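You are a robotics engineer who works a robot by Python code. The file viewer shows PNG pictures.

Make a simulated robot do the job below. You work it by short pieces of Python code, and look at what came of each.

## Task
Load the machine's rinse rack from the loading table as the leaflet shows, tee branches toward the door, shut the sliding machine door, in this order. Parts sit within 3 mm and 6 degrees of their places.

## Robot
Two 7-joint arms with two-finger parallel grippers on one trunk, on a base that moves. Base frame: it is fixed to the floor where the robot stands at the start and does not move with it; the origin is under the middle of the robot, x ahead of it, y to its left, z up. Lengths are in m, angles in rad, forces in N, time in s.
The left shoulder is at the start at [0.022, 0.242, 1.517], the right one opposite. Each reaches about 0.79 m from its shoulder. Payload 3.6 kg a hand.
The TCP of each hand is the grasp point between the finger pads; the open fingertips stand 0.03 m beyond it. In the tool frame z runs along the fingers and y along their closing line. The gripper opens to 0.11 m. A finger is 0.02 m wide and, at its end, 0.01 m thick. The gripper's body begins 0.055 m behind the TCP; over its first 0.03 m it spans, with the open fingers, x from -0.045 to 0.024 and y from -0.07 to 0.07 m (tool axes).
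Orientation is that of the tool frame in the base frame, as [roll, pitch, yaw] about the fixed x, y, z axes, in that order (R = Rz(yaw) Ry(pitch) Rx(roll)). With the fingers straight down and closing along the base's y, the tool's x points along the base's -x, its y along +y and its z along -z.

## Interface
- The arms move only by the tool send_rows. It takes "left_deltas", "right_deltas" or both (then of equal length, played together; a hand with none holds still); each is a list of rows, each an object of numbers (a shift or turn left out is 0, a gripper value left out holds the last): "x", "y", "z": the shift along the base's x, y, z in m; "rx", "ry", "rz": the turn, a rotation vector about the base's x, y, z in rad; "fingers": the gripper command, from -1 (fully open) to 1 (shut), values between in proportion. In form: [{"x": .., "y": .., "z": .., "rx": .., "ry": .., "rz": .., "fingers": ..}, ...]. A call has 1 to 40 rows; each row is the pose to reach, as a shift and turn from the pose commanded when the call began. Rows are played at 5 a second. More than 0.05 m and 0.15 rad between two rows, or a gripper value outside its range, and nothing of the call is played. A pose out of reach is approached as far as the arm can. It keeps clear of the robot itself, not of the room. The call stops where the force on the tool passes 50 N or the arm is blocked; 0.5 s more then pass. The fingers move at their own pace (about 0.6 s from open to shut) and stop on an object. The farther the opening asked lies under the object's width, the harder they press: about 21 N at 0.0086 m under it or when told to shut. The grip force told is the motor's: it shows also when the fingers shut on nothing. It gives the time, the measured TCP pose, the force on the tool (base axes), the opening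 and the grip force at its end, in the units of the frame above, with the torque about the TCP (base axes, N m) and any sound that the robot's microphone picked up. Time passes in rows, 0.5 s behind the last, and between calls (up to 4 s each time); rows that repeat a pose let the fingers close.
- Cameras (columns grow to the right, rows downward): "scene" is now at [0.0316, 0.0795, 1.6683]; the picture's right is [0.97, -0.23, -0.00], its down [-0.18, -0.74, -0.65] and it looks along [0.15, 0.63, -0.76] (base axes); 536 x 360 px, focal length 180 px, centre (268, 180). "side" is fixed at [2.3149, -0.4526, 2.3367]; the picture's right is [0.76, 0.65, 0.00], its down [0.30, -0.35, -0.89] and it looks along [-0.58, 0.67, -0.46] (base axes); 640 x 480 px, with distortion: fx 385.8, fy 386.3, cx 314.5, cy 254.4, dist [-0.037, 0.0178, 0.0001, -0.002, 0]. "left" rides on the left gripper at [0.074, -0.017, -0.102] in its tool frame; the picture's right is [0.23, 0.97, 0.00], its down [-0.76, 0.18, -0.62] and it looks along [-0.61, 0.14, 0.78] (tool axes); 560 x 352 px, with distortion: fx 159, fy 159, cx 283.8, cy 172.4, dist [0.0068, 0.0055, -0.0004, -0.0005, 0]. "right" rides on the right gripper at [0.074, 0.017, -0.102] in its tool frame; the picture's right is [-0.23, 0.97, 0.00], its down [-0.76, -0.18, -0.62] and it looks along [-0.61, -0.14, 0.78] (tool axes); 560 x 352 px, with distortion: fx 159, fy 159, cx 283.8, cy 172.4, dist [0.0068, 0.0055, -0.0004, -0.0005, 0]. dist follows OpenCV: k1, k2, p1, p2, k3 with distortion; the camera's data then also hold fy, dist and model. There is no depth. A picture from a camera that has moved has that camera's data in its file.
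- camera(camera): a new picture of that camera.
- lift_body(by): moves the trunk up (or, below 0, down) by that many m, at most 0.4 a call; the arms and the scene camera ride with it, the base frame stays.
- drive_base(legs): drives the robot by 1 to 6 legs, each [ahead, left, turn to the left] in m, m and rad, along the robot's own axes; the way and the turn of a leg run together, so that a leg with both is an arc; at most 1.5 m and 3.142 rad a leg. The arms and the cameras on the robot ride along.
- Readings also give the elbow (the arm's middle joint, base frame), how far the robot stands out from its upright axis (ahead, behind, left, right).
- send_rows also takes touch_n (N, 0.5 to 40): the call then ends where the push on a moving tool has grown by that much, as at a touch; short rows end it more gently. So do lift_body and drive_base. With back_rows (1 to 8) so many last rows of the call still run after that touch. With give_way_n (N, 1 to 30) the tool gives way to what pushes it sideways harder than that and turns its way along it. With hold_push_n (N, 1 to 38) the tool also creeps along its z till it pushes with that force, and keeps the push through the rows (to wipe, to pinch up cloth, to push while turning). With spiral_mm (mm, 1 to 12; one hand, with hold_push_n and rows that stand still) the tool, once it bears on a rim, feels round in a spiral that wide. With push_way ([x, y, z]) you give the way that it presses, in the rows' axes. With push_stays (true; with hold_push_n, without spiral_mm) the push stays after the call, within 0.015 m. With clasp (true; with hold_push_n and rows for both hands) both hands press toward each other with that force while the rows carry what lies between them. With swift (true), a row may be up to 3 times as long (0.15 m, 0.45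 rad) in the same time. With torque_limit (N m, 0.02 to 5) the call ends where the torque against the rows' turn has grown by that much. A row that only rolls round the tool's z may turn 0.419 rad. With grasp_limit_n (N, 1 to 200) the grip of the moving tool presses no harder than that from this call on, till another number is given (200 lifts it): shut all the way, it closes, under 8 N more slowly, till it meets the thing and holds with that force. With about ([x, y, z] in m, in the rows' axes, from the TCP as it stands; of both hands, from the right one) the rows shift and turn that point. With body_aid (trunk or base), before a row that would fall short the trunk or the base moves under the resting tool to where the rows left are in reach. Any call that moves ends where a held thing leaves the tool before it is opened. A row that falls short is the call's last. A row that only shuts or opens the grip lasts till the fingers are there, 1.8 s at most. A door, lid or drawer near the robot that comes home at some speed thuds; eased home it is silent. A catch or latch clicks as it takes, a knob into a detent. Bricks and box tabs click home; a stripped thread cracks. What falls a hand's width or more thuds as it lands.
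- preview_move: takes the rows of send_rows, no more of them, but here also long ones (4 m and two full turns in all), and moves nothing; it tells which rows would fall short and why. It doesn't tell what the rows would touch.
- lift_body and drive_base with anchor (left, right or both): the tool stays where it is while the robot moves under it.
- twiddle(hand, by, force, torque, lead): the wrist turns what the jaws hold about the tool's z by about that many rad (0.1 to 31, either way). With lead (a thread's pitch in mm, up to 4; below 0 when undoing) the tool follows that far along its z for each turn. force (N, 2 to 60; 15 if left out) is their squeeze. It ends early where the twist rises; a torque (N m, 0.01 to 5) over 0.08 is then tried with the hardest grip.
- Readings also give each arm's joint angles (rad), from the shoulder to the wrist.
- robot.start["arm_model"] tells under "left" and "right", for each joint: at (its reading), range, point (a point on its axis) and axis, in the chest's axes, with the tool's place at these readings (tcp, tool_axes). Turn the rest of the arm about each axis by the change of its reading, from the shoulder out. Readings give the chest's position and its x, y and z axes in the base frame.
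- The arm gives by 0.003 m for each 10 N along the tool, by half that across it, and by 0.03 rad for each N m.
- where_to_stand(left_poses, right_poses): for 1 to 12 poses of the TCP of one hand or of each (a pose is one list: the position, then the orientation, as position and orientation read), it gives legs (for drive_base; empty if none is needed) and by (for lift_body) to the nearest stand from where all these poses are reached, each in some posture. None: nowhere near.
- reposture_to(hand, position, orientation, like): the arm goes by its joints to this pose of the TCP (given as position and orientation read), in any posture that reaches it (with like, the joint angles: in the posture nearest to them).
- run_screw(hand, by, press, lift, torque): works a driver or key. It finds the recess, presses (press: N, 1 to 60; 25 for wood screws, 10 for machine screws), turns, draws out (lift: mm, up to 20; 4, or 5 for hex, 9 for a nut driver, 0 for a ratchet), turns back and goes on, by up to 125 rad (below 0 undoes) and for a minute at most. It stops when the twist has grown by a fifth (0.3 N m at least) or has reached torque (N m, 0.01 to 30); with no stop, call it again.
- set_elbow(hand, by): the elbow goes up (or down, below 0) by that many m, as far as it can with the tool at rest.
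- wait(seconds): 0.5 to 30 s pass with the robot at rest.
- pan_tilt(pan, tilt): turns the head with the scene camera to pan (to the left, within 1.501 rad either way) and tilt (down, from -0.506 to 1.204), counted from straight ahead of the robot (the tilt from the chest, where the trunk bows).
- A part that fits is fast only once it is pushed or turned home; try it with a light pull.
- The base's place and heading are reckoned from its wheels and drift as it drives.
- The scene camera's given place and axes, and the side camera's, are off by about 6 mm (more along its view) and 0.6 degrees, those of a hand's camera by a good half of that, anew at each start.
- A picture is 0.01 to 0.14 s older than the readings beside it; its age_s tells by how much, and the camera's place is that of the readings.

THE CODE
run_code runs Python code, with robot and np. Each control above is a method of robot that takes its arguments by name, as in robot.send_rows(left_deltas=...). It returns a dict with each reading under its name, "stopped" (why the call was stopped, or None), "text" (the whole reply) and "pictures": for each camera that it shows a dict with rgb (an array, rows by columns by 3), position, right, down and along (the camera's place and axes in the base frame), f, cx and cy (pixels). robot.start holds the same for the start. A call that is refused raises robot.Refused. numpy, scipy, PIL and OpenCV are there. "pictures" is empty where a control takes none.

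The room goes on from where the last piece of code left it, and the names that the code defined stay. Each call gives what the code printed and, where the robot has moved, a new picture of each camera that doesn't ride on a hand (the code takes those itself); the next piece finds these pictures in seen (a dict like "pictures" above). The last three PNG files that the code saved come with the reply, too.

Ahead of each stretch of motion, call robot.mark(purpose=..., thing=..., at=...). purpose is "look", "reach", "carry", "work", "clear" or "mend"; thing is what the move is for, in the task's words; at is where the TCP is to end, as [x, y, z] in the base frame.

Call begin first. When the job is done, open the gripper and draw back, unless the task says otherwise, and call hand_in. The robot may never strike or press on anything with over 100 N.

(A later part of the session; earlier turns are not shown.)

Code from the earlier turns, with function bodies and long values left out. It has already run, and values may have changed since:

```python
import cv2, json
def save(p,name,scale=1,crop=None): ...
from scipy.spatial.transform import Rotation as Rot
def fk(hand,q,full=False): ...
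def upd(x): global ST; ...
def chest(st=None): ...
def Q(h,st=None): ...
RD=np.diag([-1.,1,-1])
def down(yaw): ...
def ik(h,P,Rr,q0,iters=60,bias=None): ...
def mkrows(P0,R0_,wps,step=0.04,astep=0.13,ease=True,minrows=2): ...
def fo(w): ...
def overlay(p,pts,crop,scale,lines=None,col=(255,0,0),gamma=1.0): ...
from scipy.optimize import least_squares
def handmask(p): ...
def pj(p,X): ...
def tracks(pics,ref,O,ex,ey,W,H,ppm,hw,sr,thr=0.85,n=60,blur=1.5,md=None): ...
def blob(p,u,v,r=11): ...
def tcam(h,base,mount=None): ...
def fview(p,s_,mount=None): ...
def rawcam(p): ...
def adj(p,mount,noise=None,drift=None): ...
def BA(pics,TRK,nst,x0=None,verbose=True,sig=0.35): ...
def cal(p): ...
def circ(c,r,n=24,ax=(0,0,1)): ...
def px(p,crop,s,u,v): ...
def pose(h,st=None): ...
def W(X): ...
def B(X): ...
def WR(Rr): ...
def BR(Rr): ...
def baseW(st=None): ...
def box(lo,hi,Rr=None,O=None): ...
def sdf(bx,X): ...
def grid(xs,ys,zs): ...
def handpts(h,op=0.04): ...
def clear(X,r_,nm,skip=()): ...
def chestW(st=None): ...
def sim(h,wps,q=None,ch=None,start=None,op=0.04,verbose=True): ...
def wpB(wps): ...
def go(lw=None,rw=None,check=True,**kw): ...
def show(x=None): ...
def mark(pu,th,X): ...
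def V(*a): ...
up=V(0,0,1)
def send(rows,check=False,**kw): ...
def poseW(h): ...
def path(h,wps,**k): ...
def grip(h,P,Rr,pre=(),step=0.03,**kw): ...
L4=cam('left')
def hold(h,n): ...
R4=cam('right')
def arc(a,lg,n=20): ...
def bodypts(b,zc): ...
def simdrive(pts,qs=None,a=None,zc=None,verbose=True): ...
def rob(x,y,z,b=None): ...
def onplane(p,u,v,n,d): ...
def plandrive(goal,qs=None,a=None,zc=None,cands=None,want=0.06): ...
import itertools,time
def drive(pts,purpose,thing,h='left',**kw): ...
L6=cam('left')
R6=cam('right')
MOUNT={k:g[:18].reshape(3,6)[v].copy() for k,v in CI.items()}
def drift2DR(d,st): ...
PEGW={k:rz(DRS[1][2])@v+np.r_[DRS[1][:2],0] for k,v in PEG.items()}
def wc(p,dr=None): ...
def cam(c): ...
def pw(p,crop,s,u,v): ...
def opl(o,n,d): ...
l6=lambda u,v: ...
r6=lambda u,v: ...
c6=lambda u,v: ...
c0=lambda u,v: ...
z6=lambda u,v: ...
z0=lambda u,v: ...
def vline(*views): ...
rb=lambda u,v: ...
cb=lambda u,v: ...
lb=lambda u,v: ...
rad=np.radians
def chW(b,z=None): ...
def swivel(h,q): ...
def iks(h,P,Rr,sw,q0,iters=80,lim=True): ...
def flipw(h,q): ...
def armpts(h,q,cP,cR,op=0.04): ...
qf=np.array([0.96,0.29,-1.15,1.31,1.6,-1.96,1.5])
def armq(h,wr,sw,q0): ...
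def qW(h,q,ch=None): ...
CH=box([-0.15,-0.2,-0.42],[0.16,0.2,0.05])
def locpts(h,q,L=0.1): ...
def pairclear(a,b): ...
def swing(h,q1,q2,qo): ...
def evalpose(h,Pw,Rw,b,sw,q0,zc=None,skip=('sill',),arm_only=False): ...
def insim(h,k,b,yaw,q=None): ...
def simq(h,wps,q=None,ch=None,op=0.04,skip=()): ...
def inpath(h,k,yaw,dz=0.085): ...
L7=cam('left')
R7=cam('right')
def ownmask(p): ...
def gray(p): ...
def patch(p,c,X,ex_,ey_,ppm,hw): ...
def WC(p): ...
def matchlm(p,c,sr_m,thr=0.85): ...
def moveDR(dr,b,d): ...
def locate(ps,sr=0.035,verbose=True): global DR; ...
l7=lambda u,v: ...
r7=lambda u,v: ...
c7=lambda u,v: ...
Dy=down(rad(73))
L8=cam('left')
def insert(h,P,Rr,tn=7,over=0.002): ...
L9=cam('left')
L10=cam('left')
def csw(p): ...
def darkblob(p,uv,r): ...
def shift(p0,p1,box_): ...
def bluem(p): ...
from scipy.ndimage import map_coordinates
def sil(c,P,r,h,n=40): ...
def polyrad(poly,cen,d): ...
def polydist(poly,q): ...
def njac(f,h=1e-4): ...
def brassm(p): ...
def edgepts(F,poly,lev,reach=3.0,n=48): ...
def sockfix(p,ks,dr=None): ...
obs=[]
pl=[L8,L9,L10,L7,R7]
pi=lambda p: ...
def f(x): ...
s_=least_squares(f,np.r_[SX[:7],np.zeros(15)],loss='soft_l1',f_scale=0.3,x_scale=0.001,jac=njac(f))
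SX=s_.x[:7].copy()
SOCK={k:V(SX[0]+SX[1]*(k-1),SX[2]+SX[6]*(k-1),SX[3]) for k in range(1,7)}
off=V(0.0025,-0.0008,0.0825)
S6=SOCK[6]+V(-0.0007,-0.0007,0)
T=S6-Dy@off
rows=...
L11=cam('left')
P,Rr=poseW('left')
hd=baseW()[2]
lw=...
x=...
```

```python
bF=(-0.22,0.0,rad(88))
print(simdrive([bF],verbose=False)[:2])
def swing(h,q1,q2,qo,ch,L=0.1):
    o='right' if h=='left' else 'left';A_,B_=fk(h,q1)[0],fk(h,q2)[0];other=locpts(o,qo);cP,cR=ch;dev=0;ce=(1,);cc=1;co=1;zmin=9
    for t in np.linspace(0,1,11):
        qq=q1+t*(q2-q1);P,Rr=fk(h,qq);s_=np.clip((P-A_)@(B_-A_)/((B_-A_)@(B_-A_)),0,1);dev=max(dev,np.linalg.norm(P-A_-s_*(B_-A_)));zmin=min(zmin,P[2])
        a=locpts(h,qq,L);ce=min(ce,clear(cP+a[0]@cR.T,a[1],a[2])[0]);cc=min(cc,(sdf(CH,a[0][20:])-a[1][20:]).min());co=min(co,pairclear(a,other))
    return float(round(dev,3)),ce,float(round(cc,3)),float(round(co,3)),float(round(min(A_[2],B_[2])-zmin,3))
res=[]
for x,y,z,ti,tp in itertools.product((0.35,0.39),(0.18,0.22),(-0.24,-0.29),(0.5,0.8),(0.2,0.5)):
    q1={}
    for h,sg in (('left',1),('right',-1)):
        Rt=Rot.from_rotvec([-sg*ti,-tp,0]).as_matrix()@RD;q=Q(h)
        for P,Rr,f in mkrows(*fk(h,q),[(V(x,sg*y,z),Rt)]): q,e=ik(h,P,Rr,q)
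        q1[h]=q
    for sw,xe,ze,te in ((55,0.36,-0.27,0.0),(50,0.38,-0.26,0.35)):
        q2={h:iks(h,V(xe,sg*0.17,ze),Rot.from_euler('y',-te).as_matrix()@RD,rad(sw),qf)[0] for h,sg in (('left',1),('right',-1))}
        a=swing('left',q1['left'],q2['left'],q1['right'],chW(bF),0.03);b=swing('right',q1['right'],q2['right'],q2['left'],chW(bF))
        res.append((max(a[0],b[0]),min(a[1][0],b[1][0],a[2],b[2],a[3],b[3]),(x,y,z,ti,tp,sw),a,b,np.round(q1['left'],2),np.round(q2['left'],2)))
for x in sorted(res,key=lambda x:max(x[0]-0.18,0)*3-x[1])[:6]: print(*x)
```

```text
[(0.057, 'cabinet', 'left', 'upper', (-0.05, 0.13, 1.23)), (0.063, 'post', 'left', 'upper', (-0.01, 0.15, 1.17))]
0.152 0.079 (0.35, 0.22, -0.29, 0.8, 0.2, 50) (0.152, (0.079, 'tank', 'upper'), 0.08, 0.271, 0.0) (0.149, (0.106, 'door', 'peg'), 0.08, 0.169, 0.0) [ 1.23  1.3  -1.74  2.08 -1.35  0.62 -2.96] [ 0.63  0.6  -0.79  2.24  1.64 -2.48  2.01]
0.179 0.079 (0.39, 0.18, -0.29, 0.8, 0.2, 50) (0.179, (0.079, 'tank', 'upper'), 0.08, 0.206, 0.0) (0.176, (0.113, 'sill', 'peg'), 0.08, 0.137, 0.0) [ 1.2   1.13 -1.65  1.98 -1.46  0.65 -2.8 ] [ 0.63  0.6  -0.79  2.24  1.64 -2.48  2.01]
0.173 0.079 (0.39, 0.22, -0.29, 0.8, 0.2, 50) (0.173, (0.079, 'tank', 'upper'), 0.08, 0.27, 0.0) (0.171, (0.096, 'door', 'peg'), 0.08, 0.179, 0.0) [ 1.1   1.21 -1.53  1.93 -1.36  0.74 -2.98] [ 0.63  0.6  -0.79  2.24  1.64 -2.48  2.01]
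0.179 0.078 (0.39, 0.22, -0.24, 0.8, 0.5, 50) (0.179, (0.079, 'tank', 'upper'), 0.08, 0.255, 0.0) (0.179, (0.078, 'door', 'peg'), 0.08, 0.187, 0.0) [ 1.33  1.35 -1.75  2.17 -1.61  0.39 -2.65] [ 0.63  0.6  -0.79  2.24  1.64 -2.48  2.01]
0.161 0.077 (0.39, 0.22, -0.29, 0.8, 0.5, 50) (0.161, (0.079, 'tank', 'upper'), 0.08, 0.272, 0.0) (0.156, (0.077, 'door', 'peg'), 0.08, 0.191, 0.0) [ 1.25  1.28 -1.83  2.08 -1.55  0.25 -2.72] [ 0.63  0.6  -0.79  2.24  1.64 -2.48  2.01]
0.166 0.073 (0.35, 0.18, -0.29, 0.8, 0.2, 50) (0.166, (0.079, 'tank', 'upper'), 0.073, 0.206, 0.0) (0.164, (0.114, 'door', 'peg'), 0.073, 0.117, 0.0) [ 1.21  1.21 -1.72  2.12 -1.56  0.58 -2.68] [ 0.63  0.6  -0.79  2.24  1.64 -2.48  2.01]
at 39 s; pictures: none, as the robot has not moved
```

```python
drive([bF],'carry','blue peg',h='right')
ps=[cam('left'),cam('right'),cam('scene')];locate(ps)
cP,cR=chestW();ww={}
for h,sg in (('left',1),('right',-1)):
    Rt=Rot.from_rotvec([-sg*0.78,-0.35,0]).as_matrix()@RD;ww[h]=[(cP+cR@V(0.355,sg*0.2,-0.29),cR@Rt)]
    print(simq(h,ww[h]))
mark('carry','blue peg',ww['right'][0][0])
go(lw=ww['left'],rw=ww['right'])
q2={h:iks(h,V(0.38,sg*0.17,-0.26),Rot.from_euler('y',-0.35).as_matrix()@RD,rad(50),qf)[0] for h,sg in (('left',1),('right',-1))}
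sa=swing('left',Q('left'),q2['left'],Q('right'),chestW(),0.03);sb=swing('right',Q('right'),q2['right'],q2['left'],chestW());print(sa,sb)
def repost(h,q):
    cP,cR=chest();P,Rr=fk(h,q)
    upd(robot.reposture_to(hand=h,position=[float(v) for v in cP+cR@P],orientation=[float(v) for v in Rot.from_matrix(cR@Rr).as_euler('xyz')],like=[float(v) for v in q]));show()
if sa[0]<0.19 and min(sa[1][0],sa[2],sa[3])>0.04: repost('left',q2['left'])
```

```text
(0.057, 'cabinet', 'left', 'upper', (-0.05, 0.13, 1.23))
   (0.063, 'post', 'left', 'upper', (-0.01, 0.15, 1.17))
   (0.085, 'wallL', 'left', 'upper', (-0.02, 0.14, 1.18))
   (0.109, 'handle', 'left', 'wrist', (0.01, 0.16, 1.13))
   (0.113, 'door', 'left', 'wrist', (0.01, 0.16, 1.13))
left [-0.3787  0.297   1.1578] F [ 0.2  0.7 -0.1] T [-0.01  0.03  0.  ] open 0.0325 0.0 q [ 1.76  0.84 -1.83  2.42 -2.11  1.68 -2.07] elb [-0.664  0.28   1.396]
right [-0.1073  0.2867  1.165 ] F [-0.6 -0.1  0.1] T [-0.04  0.03  0.  ] open 0.0109 21.2 q [ 1.84  0.55 -1.87  2.32 -1.99  1.56 -1.86] elb [0.17  0.291 1.425]
base [-0.221  -0.0017  1.5277] chest z 1.3726 t 41.5
fix: base [-0.2187 -0.0001  1.5313] shift [0.0022 0.0016 0.0036] inl 36 / 58 med 0.59 {'lfloor': 5, 'rtable': 9, 'rdoor': 4, 'rfloor': 9, 'stable': 5, 'sdoor': 1, 'sfloor': 2, 'smach': 1}
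{'q': array([ 1.2439,  1.2843, -1.8028,  2.1674, -1.7024,  0.4169, -2.5703]), 'err': np.float64(0.0001), 'mg': np.float64(0.08), 'J': 4, 'hand': [(0.143, 'tank', 'hand')], 'arm': [(0.29, 'post', 'wrist')], 'j4': np.float64(2.17)}
{'q': array([ 1.3982,  1.2688, -1.9789,  2.1681, -1.6706,  0.3591, -2.549 ]), 'err': np.float64(0.0002), 'mg': np.float64(0.11), 'J': 4, 'hand': [(0.217, 'sill', 'hand')], 'arm': [(0.237, 'handle', 'fore')], 'j4': np.float64(2.17)}
left [-0.4053  0.3684  1.0733] F [-0.1 -0.2  0.7] T [0. 0. 0.] open 0.0325 0.0 q [ 1.23  1.29 -1.78  2.17 -1.7   0.43 -2.58] elb [-0.746  0.159  1.322]
right [-0.0029  0.3533  1.0729] F [ 0.2 -0.  -0.7] T [-0.03  0.   -0.02] open 0.0109 20.9 q [ 1.38  1.27 -1.95  2.16 -1.65  0.37 -2.58] elb [0.318 0.126 1.329]
base [-0.2185  0.0001  1.5313] chest z 1.3714 t 43.9
(0.164, (0.074, 'tank', 'upper'), 0.07, 0.247, 0.0) (0.161, (0.088, 'door', 'peg'), 0.071, 0.145, 0.0)
left [-0.3729  0.3926  1.099 ] F [-0.6 -0.6 -0.3] T [ 0.04 -0.02  0.  ] open 0.0325 0.0 q [ 0.66  0.63 -0.84  2.24  1.61 -2.42  2.  ] elb [-0.617  0.223  1.164]
right [-0.0029  0.3533  1.0729] F [ 0.7 -0.6  0.1] T [0.01 0.02 0.  ] open 0.0109 21.4 q [ 1.38  1.27 -1.95  2.17 -1.65  0.37 -2.58] elb [0.318 0.126 1.329]
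base [-0.2185  0.0001  1.5313] chest z 1.371 t 48.6
at 49 s; pictures: scene, side
```

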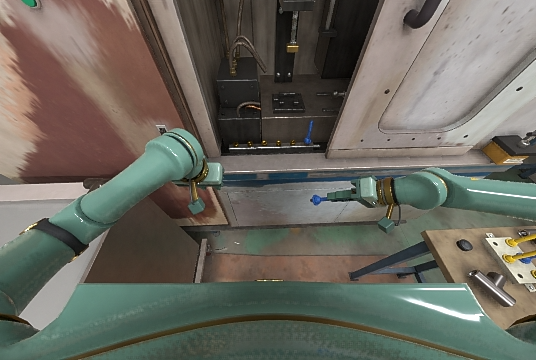

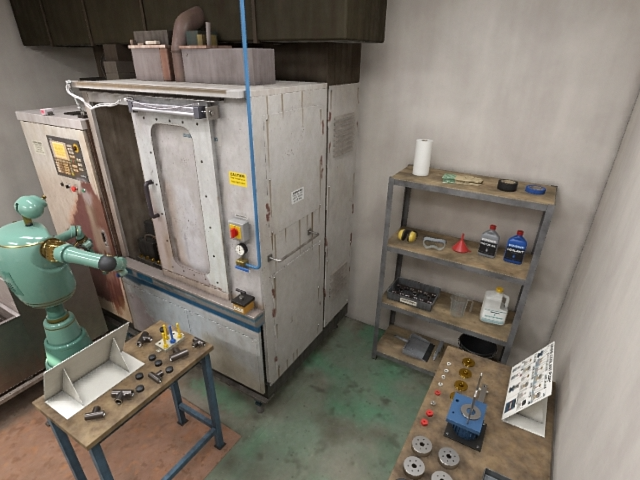

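```python
repost('right',q2['right'])
for u_,w_,hd_ in itertools.product((-0.28,-0.24,-0.2),(0.17,0.2),(95,103)):
    b=(u_,w_,rad(hd_));x=simq('right',inpath('right',4,90),ch=chW(b));q=x.pop('q')
    print((u_,w_,hd_),simdrive([b],verbose=False)[0][:4],*x.values(),np.round(q,2))
```

```text
Traceback (most recent call last):
  File "code52", line 2, in <module>
    repost('right',q2['right'])
    ~~~~~~^^^^^^^^^^^^^^^^^^^^^
  File "code51", line 14, in repost
    upd(robot.reposture_to(hand=h,position=[float(v) for v in cP+cR@P],orientation=[float(v) for v in Rot.from_matrix(cR@Rr).as_euler('xyz')],like=[float(v) for v in q]));show()
        ~~~~~~~~~~~~~~~~~~^^^^^^^^^^^^^^^^^^^^^^^^^^^^^^^^^^^^^^^^^^^^^^^^^^^^^^^^^^^^^^^^^^^^^^^^^^^^^^^^^^^^^^^^^^^^^^^^^^^^^^^^^^^^^^^^^^^^^^^^^^^^^^^^^^^^^^^^^^^^^^^
Refused: it found no way there; nothing moved
at 49 s; pictures: scene, side
```

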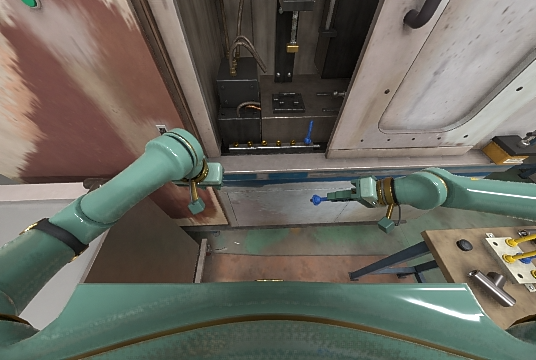

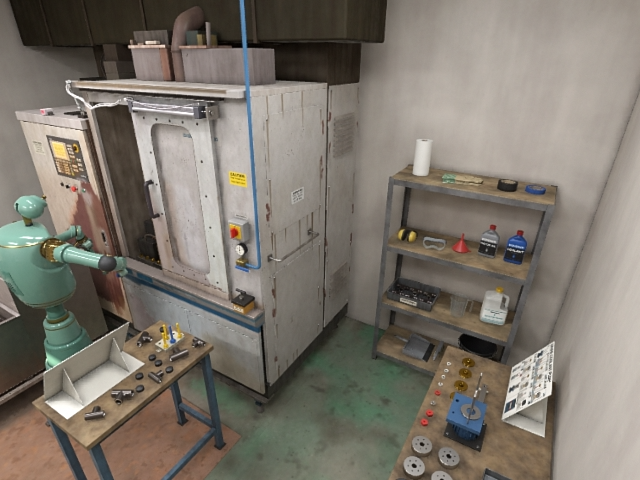

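```python
q1=Q('right');done=False
for sw,xe,ye,ze,te,ti in ((60,0.38,-0.17,-0.26,0.35,0.0),(70,0.39,-0.17,-0.26,0.5,0.2),(80,0.40,-0.17,-0.25,0.6,0.4),(95,0.39,-0.19,-0.26,0.5,0.6),(105,0.36,-0.2,-0.28,0.35,0.78)):
    qq,e_=iks('right',V(xe,ye,ze),Rot.from_rotvec([ti,-te,0]).as_matrix()@RD,rad(sw),np.r_[q1[:4],1.6,-1.5,1.5])
    sb=swing('right',q1,qq,Q('left'),chestW());print(np.round(qq,2),round(e_,4),sb)
    if e_<1e-3 and sb[0]<0.19 and min(sb[1][0],sb[2],sb[3])>0.04:
        try: repost('right',qq);done=True;break
        except robot.Refused as ex_: print('refused',ex_)
```

```text
[ 0.78  0.7  -0.97  2.24  1.6  -2.29  2.  ] 0.0 (0.154, (0.09, 'door', 'peg'), 0.071, 0.149, 0.0)
refused it found no way there; nothing moved
[ 0.81  0.89 -1.07  2.31  1.25 -1.7   1.76] 0.0001 (0.125, (0.11, 'sill', 'peg'), 0.071, 0.151, 0.0)
refused it found no way there; nothing moved
[ 0.9   1.05 -1.22  2.32  1.05 -1.21  1.66] 0.0 (0.088, (0.125, 'sill', 'peg'), 0.071, 0.155, 0.0)
refused it found no way there; nothing moved
[ 1.21  1.21 -1.62  2.24  1.15 -0.69  1.4 ] 0.0 (0.062, (0.131, 'sill', 'peg'), 0.071, 0.18, 0.0)
refused it found no way there; nothing moved
[ 1.42  1.27 -1.97  2.17  1.69 -0.39  0.77] 0.0 (0.057, (0.141, 'sill', 'peg'), 0.071, 0.197, 0.0)
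refused it found no way there; nothing moved
at 49 s; pictures: scene, side
```

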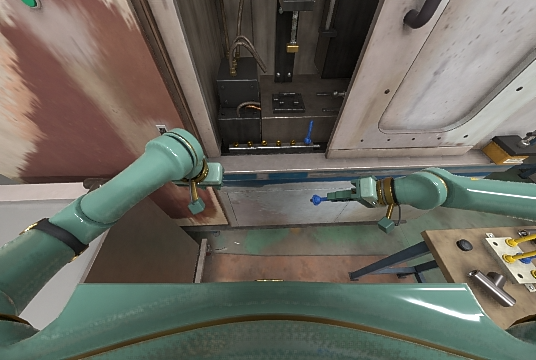

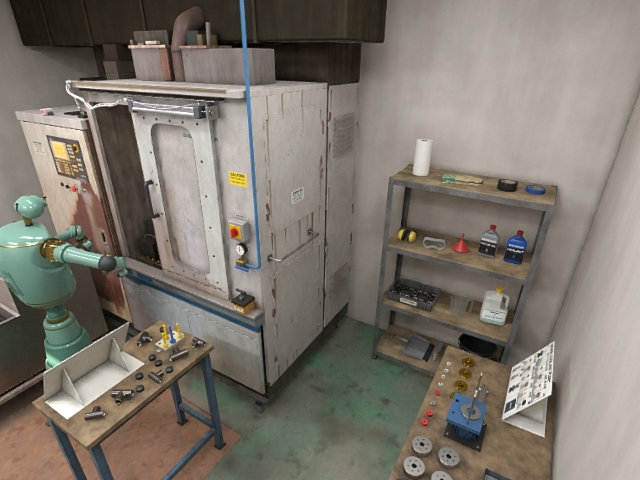

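```python
cP,cR=chestW()
for cx_,cy_,cz_ in ((0.42,-0.12,-0.27),(0.46,-0.12,-0.27)):
    x=simq('right',[(cP+cR@V(cx_,cy_,cz_),cR@down(-0.1))]);qr=x['q'];print(np.round(qr,2),np.round(fk('right',qr,True)[2][3],2),x['mg'])
    for u_,w_,hd_ in itertools.product((-0.33,-0.29,-0.25),(0.17,0.2),(92,98)):
        b=(u_,w_,rad(hd_));x=simq('right',inpath('right',4,82)[1:],ch=chW(b),q=qr);q=x.pop('q')
        print((u_,w_,hd_),simdrive([b],{'left':Q('left'),'right':qr},verbose=False)[0][:4],*x.values(),np.round(q[6],2))
```

```text
[ 1.73  0.48 -2.03  1.77 -1.89  1.38 -2.19] [ 0.31 -0.36  0.03] 0.34
(-0.33, 0.17, 92) (0.027, 'cabinet', 'left', 'hand') 0.0 0.16 7 [(0.011, 'hose2', 'hand')] [(0.061, 'door', 'fore')] 0.84 -2.84
(-0.33, 0.17, 98) (0.04, 'cabinet', 'left', 'hand') 0.0 0.3 7 [(0.011, 'hose2', 'hand')] [(0.044, 'handle', 'upper')] 1.06 -2.7
(-0.33, 0.2, 92) (-0.003, 'cabinet', 'left', 'hand') 0.0 0.33 7 [(0.011, 'hose2', 'hand')] [(0.036, 'handle', 'upper')] 1.09 -2.67
(-0.33, 0.2, 98) (0.01, 'cabinet', 'left', 'hand') 0.0 0.45 7 [(0.011, 'hose2', 'hand')] [(0.019, 'handle', 'upper')] 1.26 -2.55
(-0.29, 0.17, 92) (0.028, 'cabinet', 'left', 'hand') 0.0001 0.2 7 [(0.011, 'hose2', 'hand')] [(0.04, 'handle', 'upper')] 0.78 -2.81
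(-0.29, 0.17, 98) (0.041, 'handle', 'right', 'upper') 0.0 0.35 7 [(0.011, 'hose2', 'hand')] [(0.025, 'handle', 'upper')] 1.02 -2.65
(-0.29, 0.2, 92) (-0.002, 'cabinet', 'left', 'hand') 0.0 0.38 7 [(0.011, 'hose2', 'hand')] [(0.015, 'handle', 'upper')] 1.05 -2.62
(-0.29, 0.2, 98) (0.014, 'cabinet', 'left', 'hand') 0.0 0.5 3 [(0.011, 'hose2', 'hand')] [(0.0, 'handle', 'upper')] 1.22 -2.5
(-0.25, 0.17, 92) (0.028, 'handle', 'right', 'upper') 0.0001 0.21 7 [(0.011, 'hose2', 'hand')] [(0.026, 'handle', 'upper')] 0.68 -2.8
(-0.25, 0.17, 98) (0.01, 'handle', 'right', 'upper') 0.0 0.38 7 [(0.011, 'hose2', 'hand')] [(0.006, 'handle', 'upper')] 0.95 -2.62
(-0.25, 0.2, 92) (-0.002, 'handle', 'right', 'upper') 0.0 0.41 7 [(0.011, 'hose2', 'hand')] [(-0.003, 'handle', 'upper')] 0.98 -2.59
(-0.25, 0.2, 98) (-0.008, 'handle', 'right', 'upper') 0.0 0.52 3 [(0.011, 'hose2', 'hand')] [(-0.018, 'handle', 'upper')] 1.17 -2.46
[ 1.72  0.42 -2.04  1.58 -1.82  1.38 -2.33] [ 0.31 -0.34  0.03] 0.35
(-0.33, 0.17, 92) (0.027, 'cabinet', 'left', 'hand') 0.0 0.16 7 [(0.011, 'hose2', 'hand')] [(0.062, 'door', 'fore')] 0.84 -2.84
(-0.33, 0.17, 98) (0.04, 'cabinet', 'left', 'hand') 0.0 0.3 7 [(0.011, 'hose2', 'hand')] [(0.045, 'door', 'fore')] 1.06 -2.7
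(-0.33, 0.2, 92) (-0.003, 'cabinet', 'left', 'hand') 0.0 0.33 7 [(0.011, 'hose2', 'hand')] [(0.04, 'door', 'fore')] 1.09 -2.67
(-0.33, 0.2, 98) (0.01, 'cabinet', 'left', 'hand') 0.0 0.45 7 [(0.011, 'hose2', 'hand')] [(0.021, 'handle', 'upper')] 1.26 -2.55
(-0.29, 0.17, 92) (0.028, 'cabinet', 'left', 'hand') 0.0001 0.2 7 [(0.011, 'hose2', 'hand')] [(0.045, 'handle', 'upper')] 0.78 -2.8
(-0.29, 0.17, 98) (0.043, 'cabinet', 'left', 'hand') 0.0 0.35 7 [(0.011, 'hose2', 'hand')] [(0.03, 'handle', 'upper')] 1.02 -2.65
(-0.29, 0.2, 92) (-0.002, 'cabinet', 'left', 'hand') 0.0 0.38 7 [(0.011, 'hose2', 'hand')] [(0.022, 'handle', 'upper')] 1.05 -2.62
(-0.29, 0.2, 98) (0.014, 'cabinet', 'left', 'hand') 0.0 0.48 3 [(0.011, 'hose2', 'hand')] [(0.004, 'handle', 'upper')] 1.22 -2.5
(-0.25, 0.17, 92) (0.026, 'handle', 'right', 'upper') 0.0001 0.21 7 [(0.011, 'hose2', 'hand')] [(0.026, 'handle', 'upper')] 0.68 -2.8
(-0.25, 0.17, 98) (0.021, 'handle', 'right', 'upper') 0.0 0.38 7 [(0.011, 'hose2', 'hand')] [(0.013, 'handle', 'upper')] 0.95 -2.62
(-0.25, 0.2, 92) (-0.002, 'handle', 'right', 'upper') 0.0 0.41 7 [(0.011, 'hose2', 'hand')] [(-0.0, 'handle', 'upper')] 0.98 -2.59
(-0.25, 0.2, 98) (0.007, 'handle', 'right', 'upper') 0.0 0.5 3 [(0.011, 'hose2', 'hand')] [(-0.011, 'handle', 'upper')] 1.17 -2.46
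at 49 s; pictures: none, as the robot has not moved
```

```python
cP,cR=chestW()
rw=[(cP+cR@V(0.44,-0.12,-0.27),cR@down(-0.1))];lw=[(cP+cR@V(0.35,0.17,-0.27),cR@Rot.from_euler('y',-0.25).as_matrix()@RD)]
print(simq('left',lw))
mark('carry','blue peg',rw[0][0]);go(lw=lw,rw=rw)
drive([(-0.32,0.168,rad(97))],'carry','blue peg',h='right')
ps=[cam('left'),cam('right'),cam('scene')];locate(ps)
ls=[circ(SOCK[k],r_) for k in SOCK for r_ in (0.0125,)]
save(overlay(wc(ps[1]),None,(0,0,560,352),2.5,ls,gamma=0.7),'a.png');save(overlay(wc(ps[2]),None,(150,60,450,260),4,ls,gamma=0.7),'b.png')
# right peg's foot in the tool, from the picture taken while it still stood in the holder
Hh=np.r_[PEGW['BnR'][:2],0.8778];c=csw(R4);print(Hh)
print(sockfix(ps[1],(1,2,3,4,5)),sockfix(ps[2],(1,2,3)))
```

```text
{'q': array([ 0.6812,  0.6702, -0.8897,  2.282 ,  1.759 , -2.4595,  2.1188]), 'err': np.float64(0.0), 'mg': np.float64(0.23), 'J': 4, 'hand': [(0.188, 'cabinet', 'hand')], 'arm': [(0.081, 'tank', 'upper')], 'j4': np.float64(2.26)}
left [-0.3721  0.3638  1.0885] F [ 0.4 -0.5 -0.3] T [ 0.01 -0.02 -0.02] open 0.0325 0.0 q [ 0.67  0.66 -0.9   2.27  1.74 -2.46  2.12] elb [-0.626  0.222  1.171]
right [-0.0824  0.4403  1.0853] F [ 0.3  0.5 -0.3] T [ 0.02  0.02 -0.02] open 0.0109 20.7 q [ 1.73  0.44 -2.05  1.68 -1.85  1.36 -2.24] elb [0.147 0.316 1.396]
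base [-0.2185  0.0001  1.5313] chest z 1.3719 t 50.6
   (0.062, 'cabinet', 'left', 'hand', (-0.32, 0.17, 1.69))
   (0.07, 'handle', 'right', 'upper', (-0.31, 0.15, 1.67))
   (0.071, 'door', 'right', 'upper', (-0.32, 0.17, 1.69))
   (0.073, 'post', 'right', 'hand', (-0.32, 0.17, 1.69))
   (0.075, 'tank', 'body', 'base', (-0.32, 0.17, 1.69))
left [-0.5306  0.5041  1.0887] F [-0.4 -0.4 -0.3] T [-0.04  0.01 -0.01] open 0.0325 0.2 q [ 0.67  0.66 -0.9   2.27  1.74 -2.46  2.12] elb [-0.757  0.326  1.168]
right [-0.2571  0.6263  1.0865] F [-0.2 -0.4 -0.8] T [ 0.01 -0.    0.02] open 0.0109 20.9 q [ 1.73  0.44 -2.05  1.68 -1.85  1.36 -2.24] elb [-0.012  0.538  1.392]
base [-0.3229  0.1734  1.6943] chest z 1.3716 t 53.2
fix: base [-0.3201  0.1686  1.7016] shift [ 0.0028 -0.0048  0.0072] inl 6 / 11 med 0.68 {'lmach': 1, 'sdoor': 1, 'sfloor': 3, 'smach': 1}
[0.5826 0.1562 0.8778]
(array([ 0.0001, -0.0004,  0.    ]), 0.4, 137) (array([0.0019, 0.0005, 0.    ]), 0.33, 128)
at 53 s; pictures: scene, side, a.png, b.png
```

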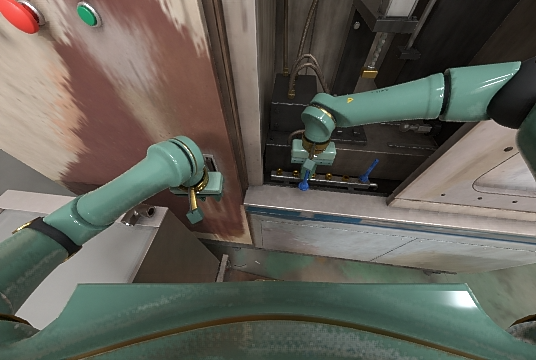

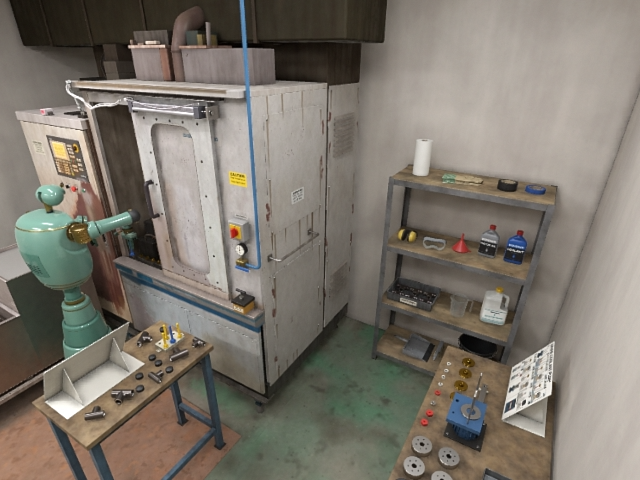

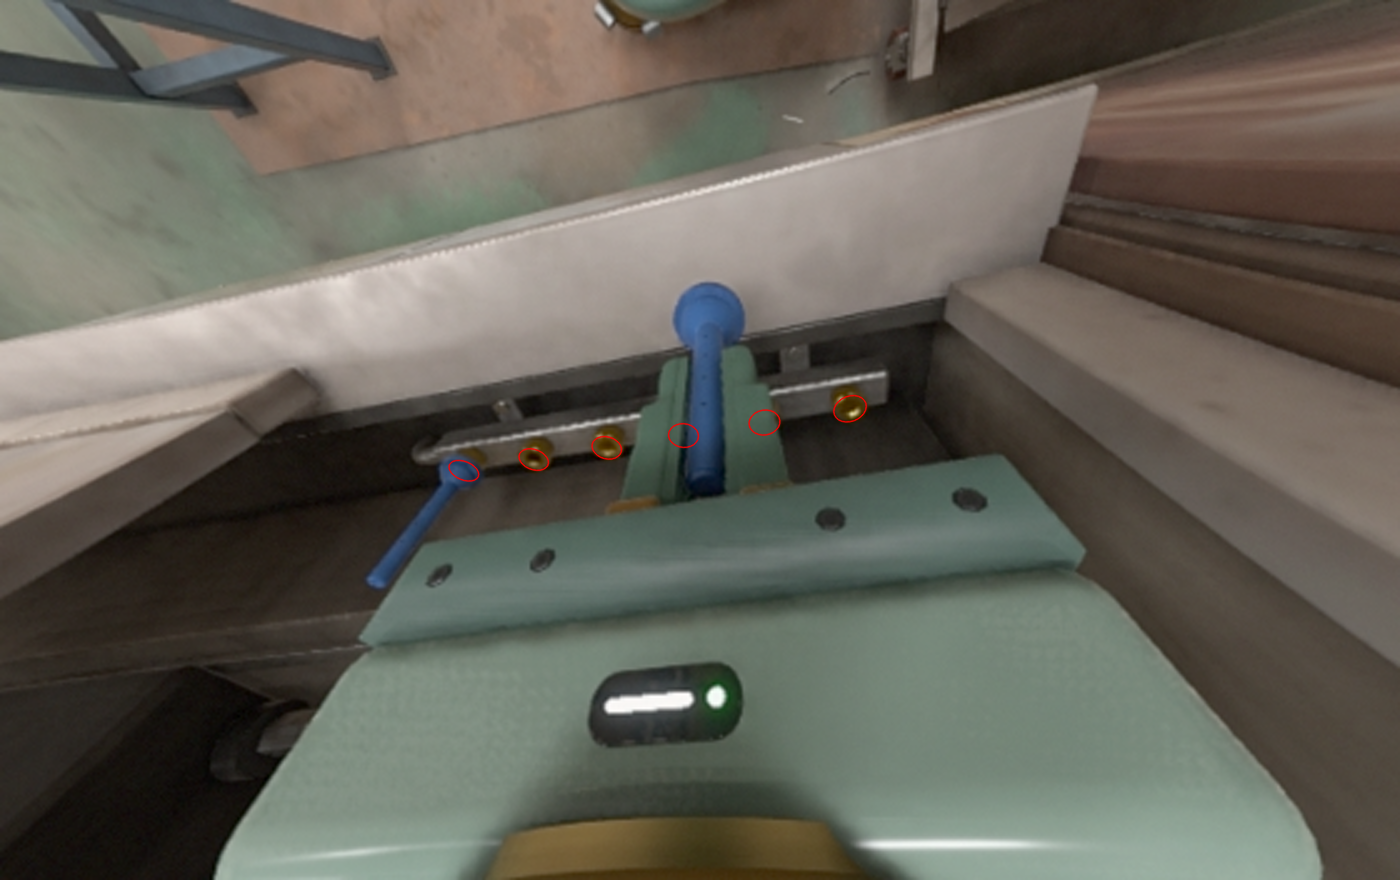

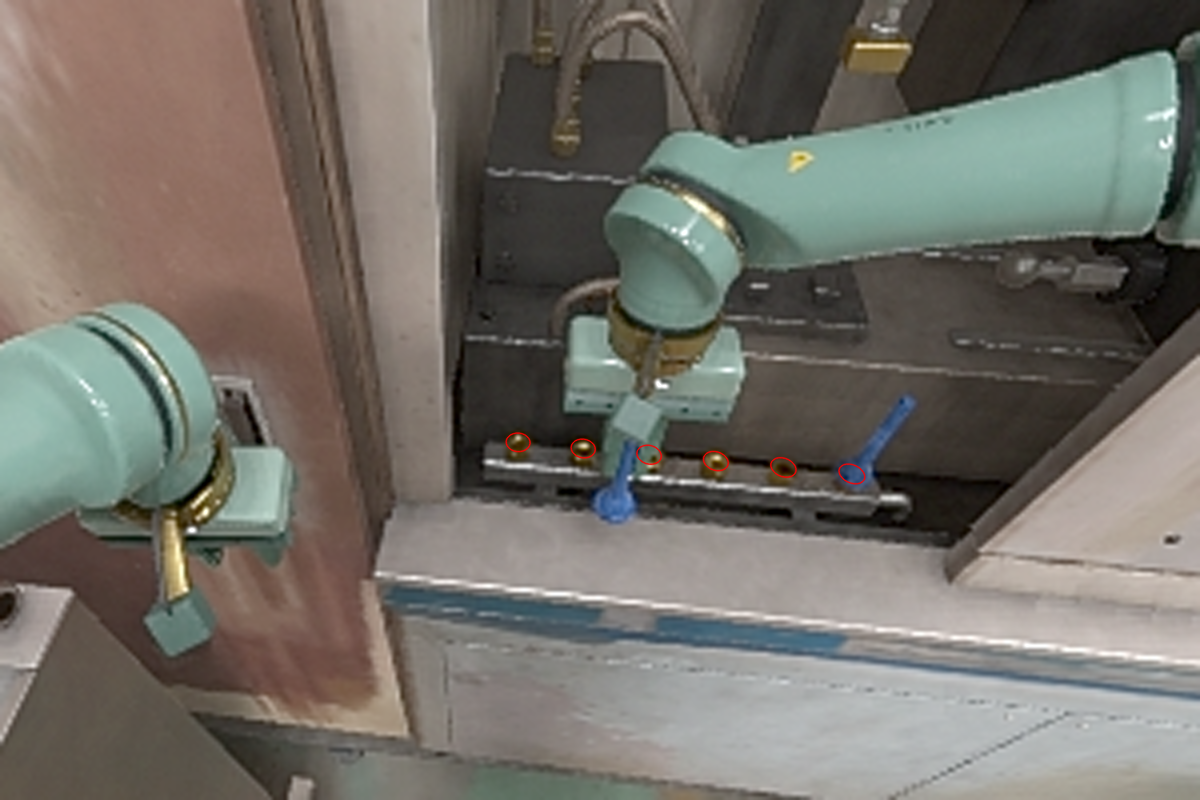

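```python
def colm(p,col):
    x=cv2.GaussianBlur(p['rgb'].astype(np.float32),(0,0),0.4)
    return (x[...,2]-x[...,0])/255. if col=='B' else (x[...,0]+x[...,1])/2/255.-x[...,2]/255.
def edge2(F,poly,lev,reach,n=60):
    cen=poly.mean(0);out=[]
    for a_ in np.linspace(0,2*np.pi,n,endpoint=False):
        d=V(np.cos(a_),np.sin(a_));r0=polyrad(poly,cen,d);t=np.arange(r0-reach-1.5,r0+reach+1.5,0.1);q=cen+t[:,None]*d
        if q.min()<1 or q[:,0].max()>F.shape[1]-2 or q[:,1].max()>F.shape[0]-2: continue
        f=map_coordinates(F,[q[:,1],q[:,0]],order=1);gr=f[:-30]-f[30:];k=gr.argmax();hi,lo=f[k],f[k+30]
        if hi-lo<lev: continue
        th=(hi+lo)/2;j=k+np.where((f[k:k+30]>=th)&(f[k+1:k+31]<th))[0][-1];out.append(q[j]+(q[j+1]-q[j])*(f[j]-th)/(f[j]-f[j+1]))
    return np.array(out)
def cylsil(c,P0,P1,r):
    ax=P1-P0;uv=pj(c,np.vstack([circ(P0,r,64,ax),circ(P1,r,64,ax)]))[0];return cv2.convexHull(uv.astype(np.float32))[:,0].astype(float)
def collar(p,col,foot,axis=V(0,0,-1),r=None):
    """foot of the held peg in the tool frame; its place along the peg is kept"""
    c=tcam(p['name'],p,MOUNT[p['name']]);F=colm(p,col);e1=np.cross([0,1,0],-axis);e2=V(0,1,0);r0=r or (0.0172 if col=='B' else 0.014);x=V(0,0,r0)
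    S=lambda x:cylsil(c,foot+x[0]*e1+x[1]*e2,foot+x[0]*e1+x[1]*e2+0.003*axis,r or x[2])
    for reach in (4,1.5):
        q=edge2(F,S(x),0.06,reach);cen=S(x).mean(0);sh=pj(c,foot+0.05*axis)[0][0]-cen;sh/=np.linalg.norm(sh);dq=(q-cen)/np.linalg.norm(q-cen,axis=1)[:,None];q=q[dq@sh<0.55]
        f=lambda x:np.r_[polydist(S(x),q),(x[2]-r0)/0.01];s_=least_squares(f,x,jac=njac(f),loss='cauchy',f_scale=0.3,x_scale=0.001);x=s_.x
    return foot+x[0]*e1+x[1]*e2,round(x[2],4),round(float(np.median(np.abs(s_.fun))),2),len(q)
for p in (L4,L6,L8,L10,L11): print('L',*collar(p,'B',V(0.002,0,0.0825)))
for p in (R4,R6,R7,ps[1]): print('R',*collar(p,'B',V(0.002,0,0.0805)))
Dy=down(rad(90));S4=SOCK[4]
rw=[(V(-0.2,0.68,1.085),down(rad(91))),(S4+V(-0.0,-0.028,0.13),Dy)]
print(simq('right',rw+[(S4+0.11*up,Dy),(S4+0.081*up,Dy)]))
mark('carry','blue peg',S4+0.081*up)
rw=[(V(-0.2,0.68,1.085),down(rad(91))),(S4+V(-0.028,-0.004,0.14),Dy)]
go(rw=rw)
p=cam('right');print(sockfix(p,(2,3,4,5)),sockfix(p,(4,)),sockfix(p,(5,)),*collar(p,'B',V(0.002,0,0.0805)))
save(overlay(wc(p),None,(150,60,400,180),6,ls,gamma=0.7),'a.png')
```

```text
L [ 0.0012 -0.0001  0.0825] 0.0171 0.09 41
L [ 0.0017 -0.      0.0825] 0.0171 0.12 41
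L [0.0013 0.     0.0825] 0.0173 0.11 41
L [0.0014 0.0001 0.0825] 0.0172 0.12 41
L [ 0.0013 -0.0001  0.0825] 0.0171 0.15 41
R [ 0.0007 -0.0004  0.0805] 0.0171 0.09 41
R [ 0.0013 -0.0003  0.0805] 0.017 0.12 41
R [ 0.0011 -0.0005  0.0805] 0.017 0.12 41
R [ 0.0013 -0.0004  0.0805] 0.017 0.14 41
{'q': array([ 1.527 ,  0.4817, -2.0685,  1.09  , -1.7199,  1.2573, -2.7866]), 'err': np.float64(0.0), 'mg': np.float64(0.22), 'J': 7, 'hand': [(0.012, 'hose2', 'hand')], 'arm': [(0.035, 'handle', 'upper')], 'j4': np.float64(1.09)}
left [-0.5294  0.4985  1.0911] F [ 0.9 -0.2  0. ] T [ 0.01  0.01 -0.02] open 0.0325 0.0 q [ 0.68  0.66 -0.9   2.27  1.75 -2.46  2.12] elb [-0.755  0.319  1.172]
right [-0.1699  0.7388  1.0694] F [ 0.6 -0.6 -0.7] T [-0.04  0.04 -0.01] open 0.0109 21.1 q [ 1.65  0.48 -2.06  1.22 -1.73  1.35 -2.72] elb [-0.     0.533  1.37 ]
base [-0.3199  0.1685  1.7016] chest z 1.3716 t 54.7
(array([-0.0004, -0.0011,  0.    ]), 0.37, 180) (array([ 0.0003, -0.0001,  0.    ]), 0.3, 36) (array([-0.0002, -0.0015,  0.    ]), 0.28, 48) [ 0.0012 -0.0005  0.0805] 0.0173 0.12 41
at 55 s; pictures: scene, side, a.png
```

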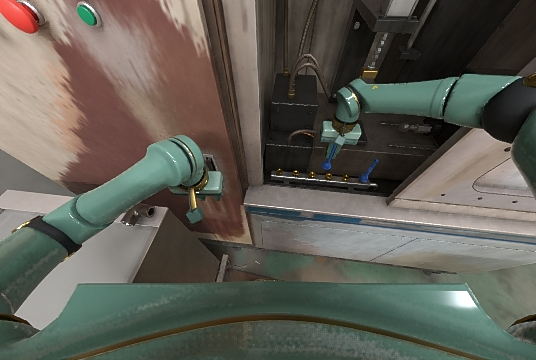

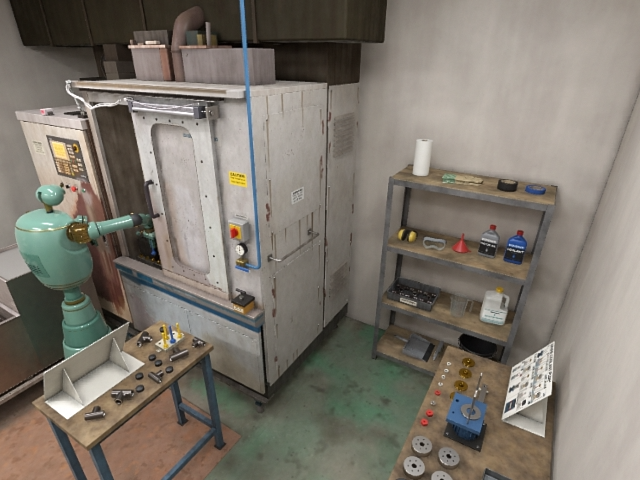

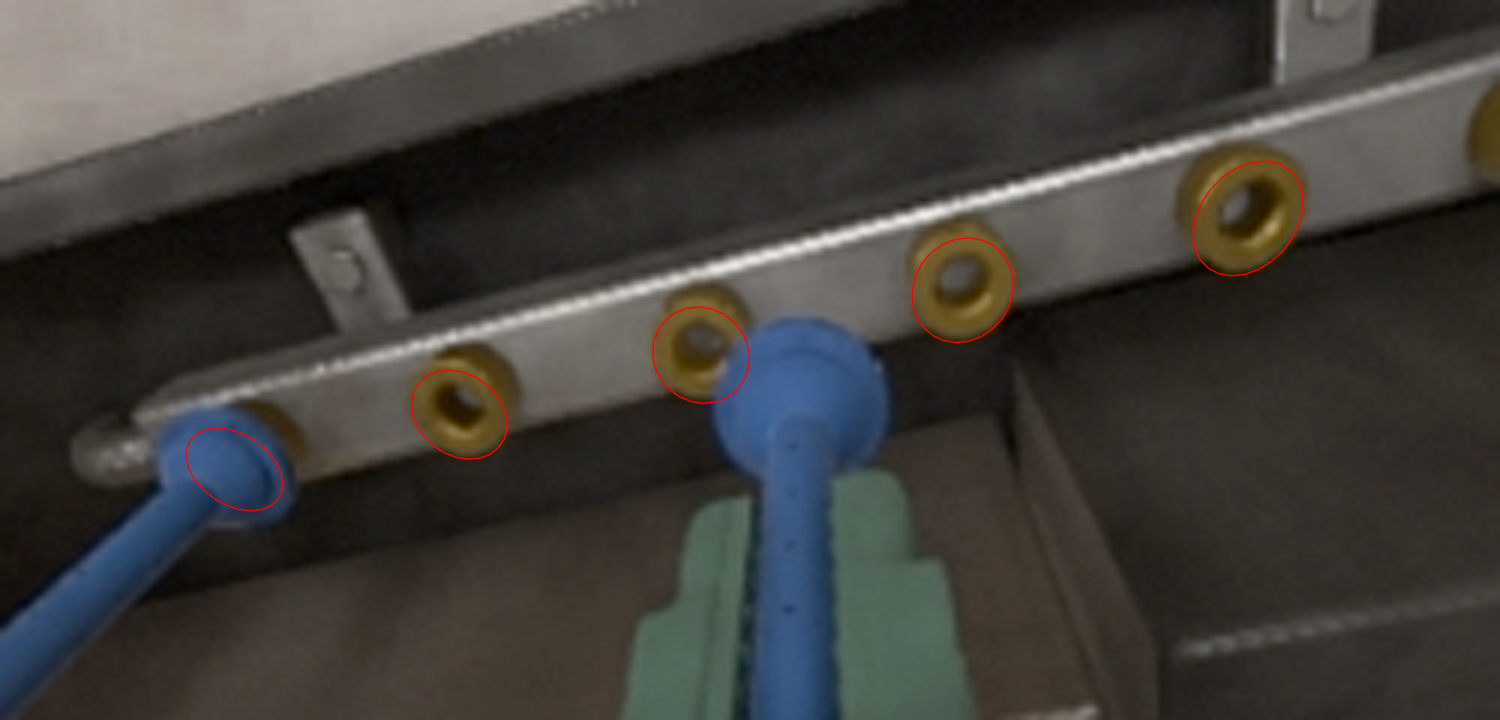

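```python
def seat(h,k,Rr,foot,d0,nb,pre=()):
    T=SOCK[k]+d0-Rr@foot;P0=poseW(h)[0]
    w=list(pre)+[(T+V(0.12*(P0[0]-T[0]),0.12*(P0[1]-T[1]),0.036),Rr),(T+0.025*up,Rr)]
    go(**{h[0]+'w':w},step=0.025)
    p=cam(h);d,med,n=sockfix(p,nb);print('fix',d,med,n,'pose err',poseW(h)[0]-T,Rot.from_matrix(poseW(h)[1]@Rr.T).as_rotvec())
    if np.linalg.norm(d-d0)>0.003: print('fix disagrees');return p
    T=SOCK[k]+d-Rr@foot
    x=insert(h,T,Rr,tn=9)
    p=cam(h);print('end err',poseW(h)[0]-T,'seated foot',poseW(h)[1].T@(SOCK[k]+sockfix(p,nb)[0]-poseW(h)[0]))
    return p
p=seat('right',4,Dy,V(0.0017,-0.0005,0.0805),V(-0.0004,-0.0011,0),(3,5))
save(overlay(wc(p),None,(150,60,400,180),6,ls,gamma=0.7),'a.png')
```

```text
left [-0.5295  0.4986  1.091 ] F [ 0.6 -0.9  0.2] T [-0.02  0.01  0.  ] open 0.0325 0.1 q [ 0.68  0.66 -0.9   2.27  1.75 -2.46  2.12] elb [-0.755  0.319  1.172]
right [-0.1424  0.7432  1.0313] F [-0.7 -0.  -0.4] T [-0.01  0.01 -0.03] open 0.0109 21.5 q [ 1.57  0.5  -2.07  1.14 -1.73  1.29 -2.78] elb [0.006 0.53  1.345]
base [-0.3199  0.1685  1.7016] chest z 1.3716 t 55.6
fix [-0.0002 -0.0008  0.    ] 0.4 96 pose err [0.0002 0.0002 0.0232] [-0.0007 -0.0067  0.0009]
STOPPED: stopped in row 5 (right hand): the force on the tool changed by as much as was asked; the commanded pose now lies on the row's line, as far along as the tool got
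left [-0.5307  0.4984  1.0924] F [ 0.1  0.8 -0.1] T [ 0.02 -0.02 -0.02] open 0.0325 0.1 q [ 0.69  0.66 -0.9   2.28  1.76 -2.46  2.13] elb [-0.759  0.318  1.174]
right [-0.143   0.7446  1.0229] F [ 0.1  0.6 -0.1] T [0.   0.03 0.02] open 0.0109 21.2 q [ 1.55  0.5  -2.06  1.12 -1.73  1.28 -2.79] elb [0.006 0.532 1.34 ]
base [-0.3199  0.1685  1.7016] chest z 1.3716 t 57.2
NOTE ["stopped in row 5 (right hand): the force on the tool changed by as much as was asked; the commanded pose now lies on the row's line, as far along as the tool got"]
end err [-0.0002  0.0007  0.0148] seated foot [ 0.003  -0.0008  0.0953]
at 57 s; pictures: scene, side, a.png
```

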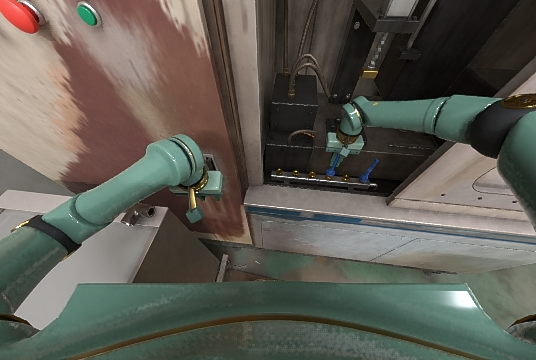

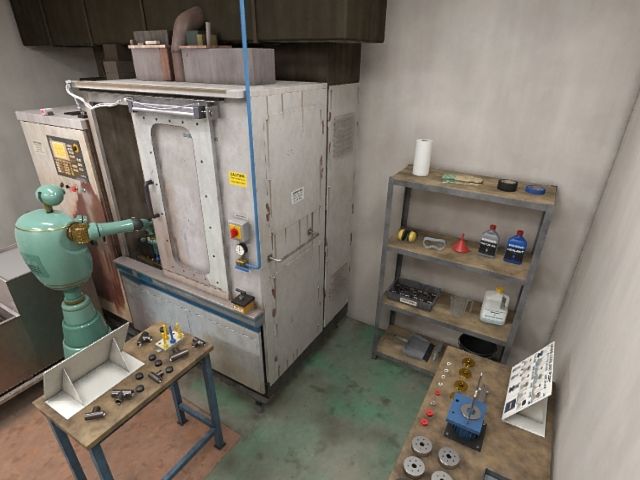

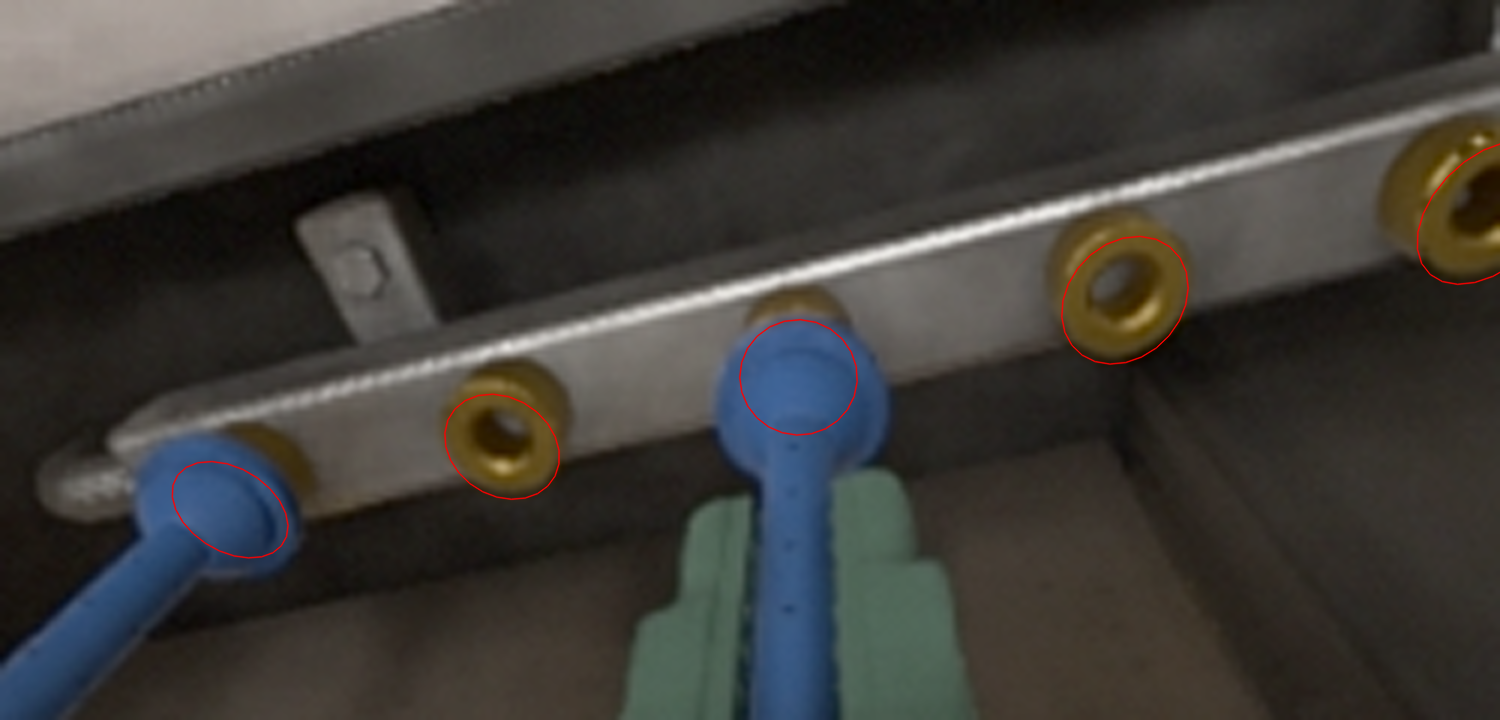

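```python
P,Rr=poseW('right');d=sockfix(p,(3,5))[0];foot=V(0.0017,-0.0005,0.0805);T=SOCK[4]+d-Dy@foot;print(T-P,Rot.from_matrix(Rr@Dy.T).as_rotvec())
mark('mend','blue peg',T)
rows=[(V(*T[:2],P[2]),Dy,None)]+[(V(*T[:2],z),Dy,None) for z in np.linspace(P[2]-0.003,T[2]-0.002,4)]
send({'right':rows},touch_n=12)
p=cam('right');print('end err',poseW('right')[0]-T,'seated foot',poseW('right')[1].T@(SOCK[4]+sockfix(p,(3,5))[0]-poseW('right')[0]),collar(p,'B',foot))
save(overlay(wc(p),None,(150,60,400,180),6,ls,gamma=0.7),'a.png')
```

```text
[ 0.0001 -0.0015 -0.0148] [-0.0017  0.0019  0.0016]
left [-0.5306  0.4986  1.0924] F [-0.3 -0.5  0.2] T [-0.01 -0.02 -0.03] open 0.0325 0.1 q [ 0.69  0.66 -0.9   2.28  1.76 -2.46  2.13] elb [-0.757  0.32   1.175]
right [-0.1409  0.7437  1.0082] F [1.1 0.8 3.2] T [ 0.07 -0.05  0.01] open 0.0109 21.1 q [ 1.52  0.49 -2.06  1.1  -1.73  1.25 -2.78] elb [0.006 0.529 1.33 ]
base [-0.3199  0.1685  1.7016] chest z 1.3717 t 58.4
NOTE ['heard: snap']
end err [0.0015 0.0008 0.0001] seated foot [ 0.0019 -0.0003  0.0805] (array([ 0.0013, -0.0004,  0.0805]), np.float64(0.0172), 0.13, 41)
at 58 s; pictures: scene, side, a.png
```

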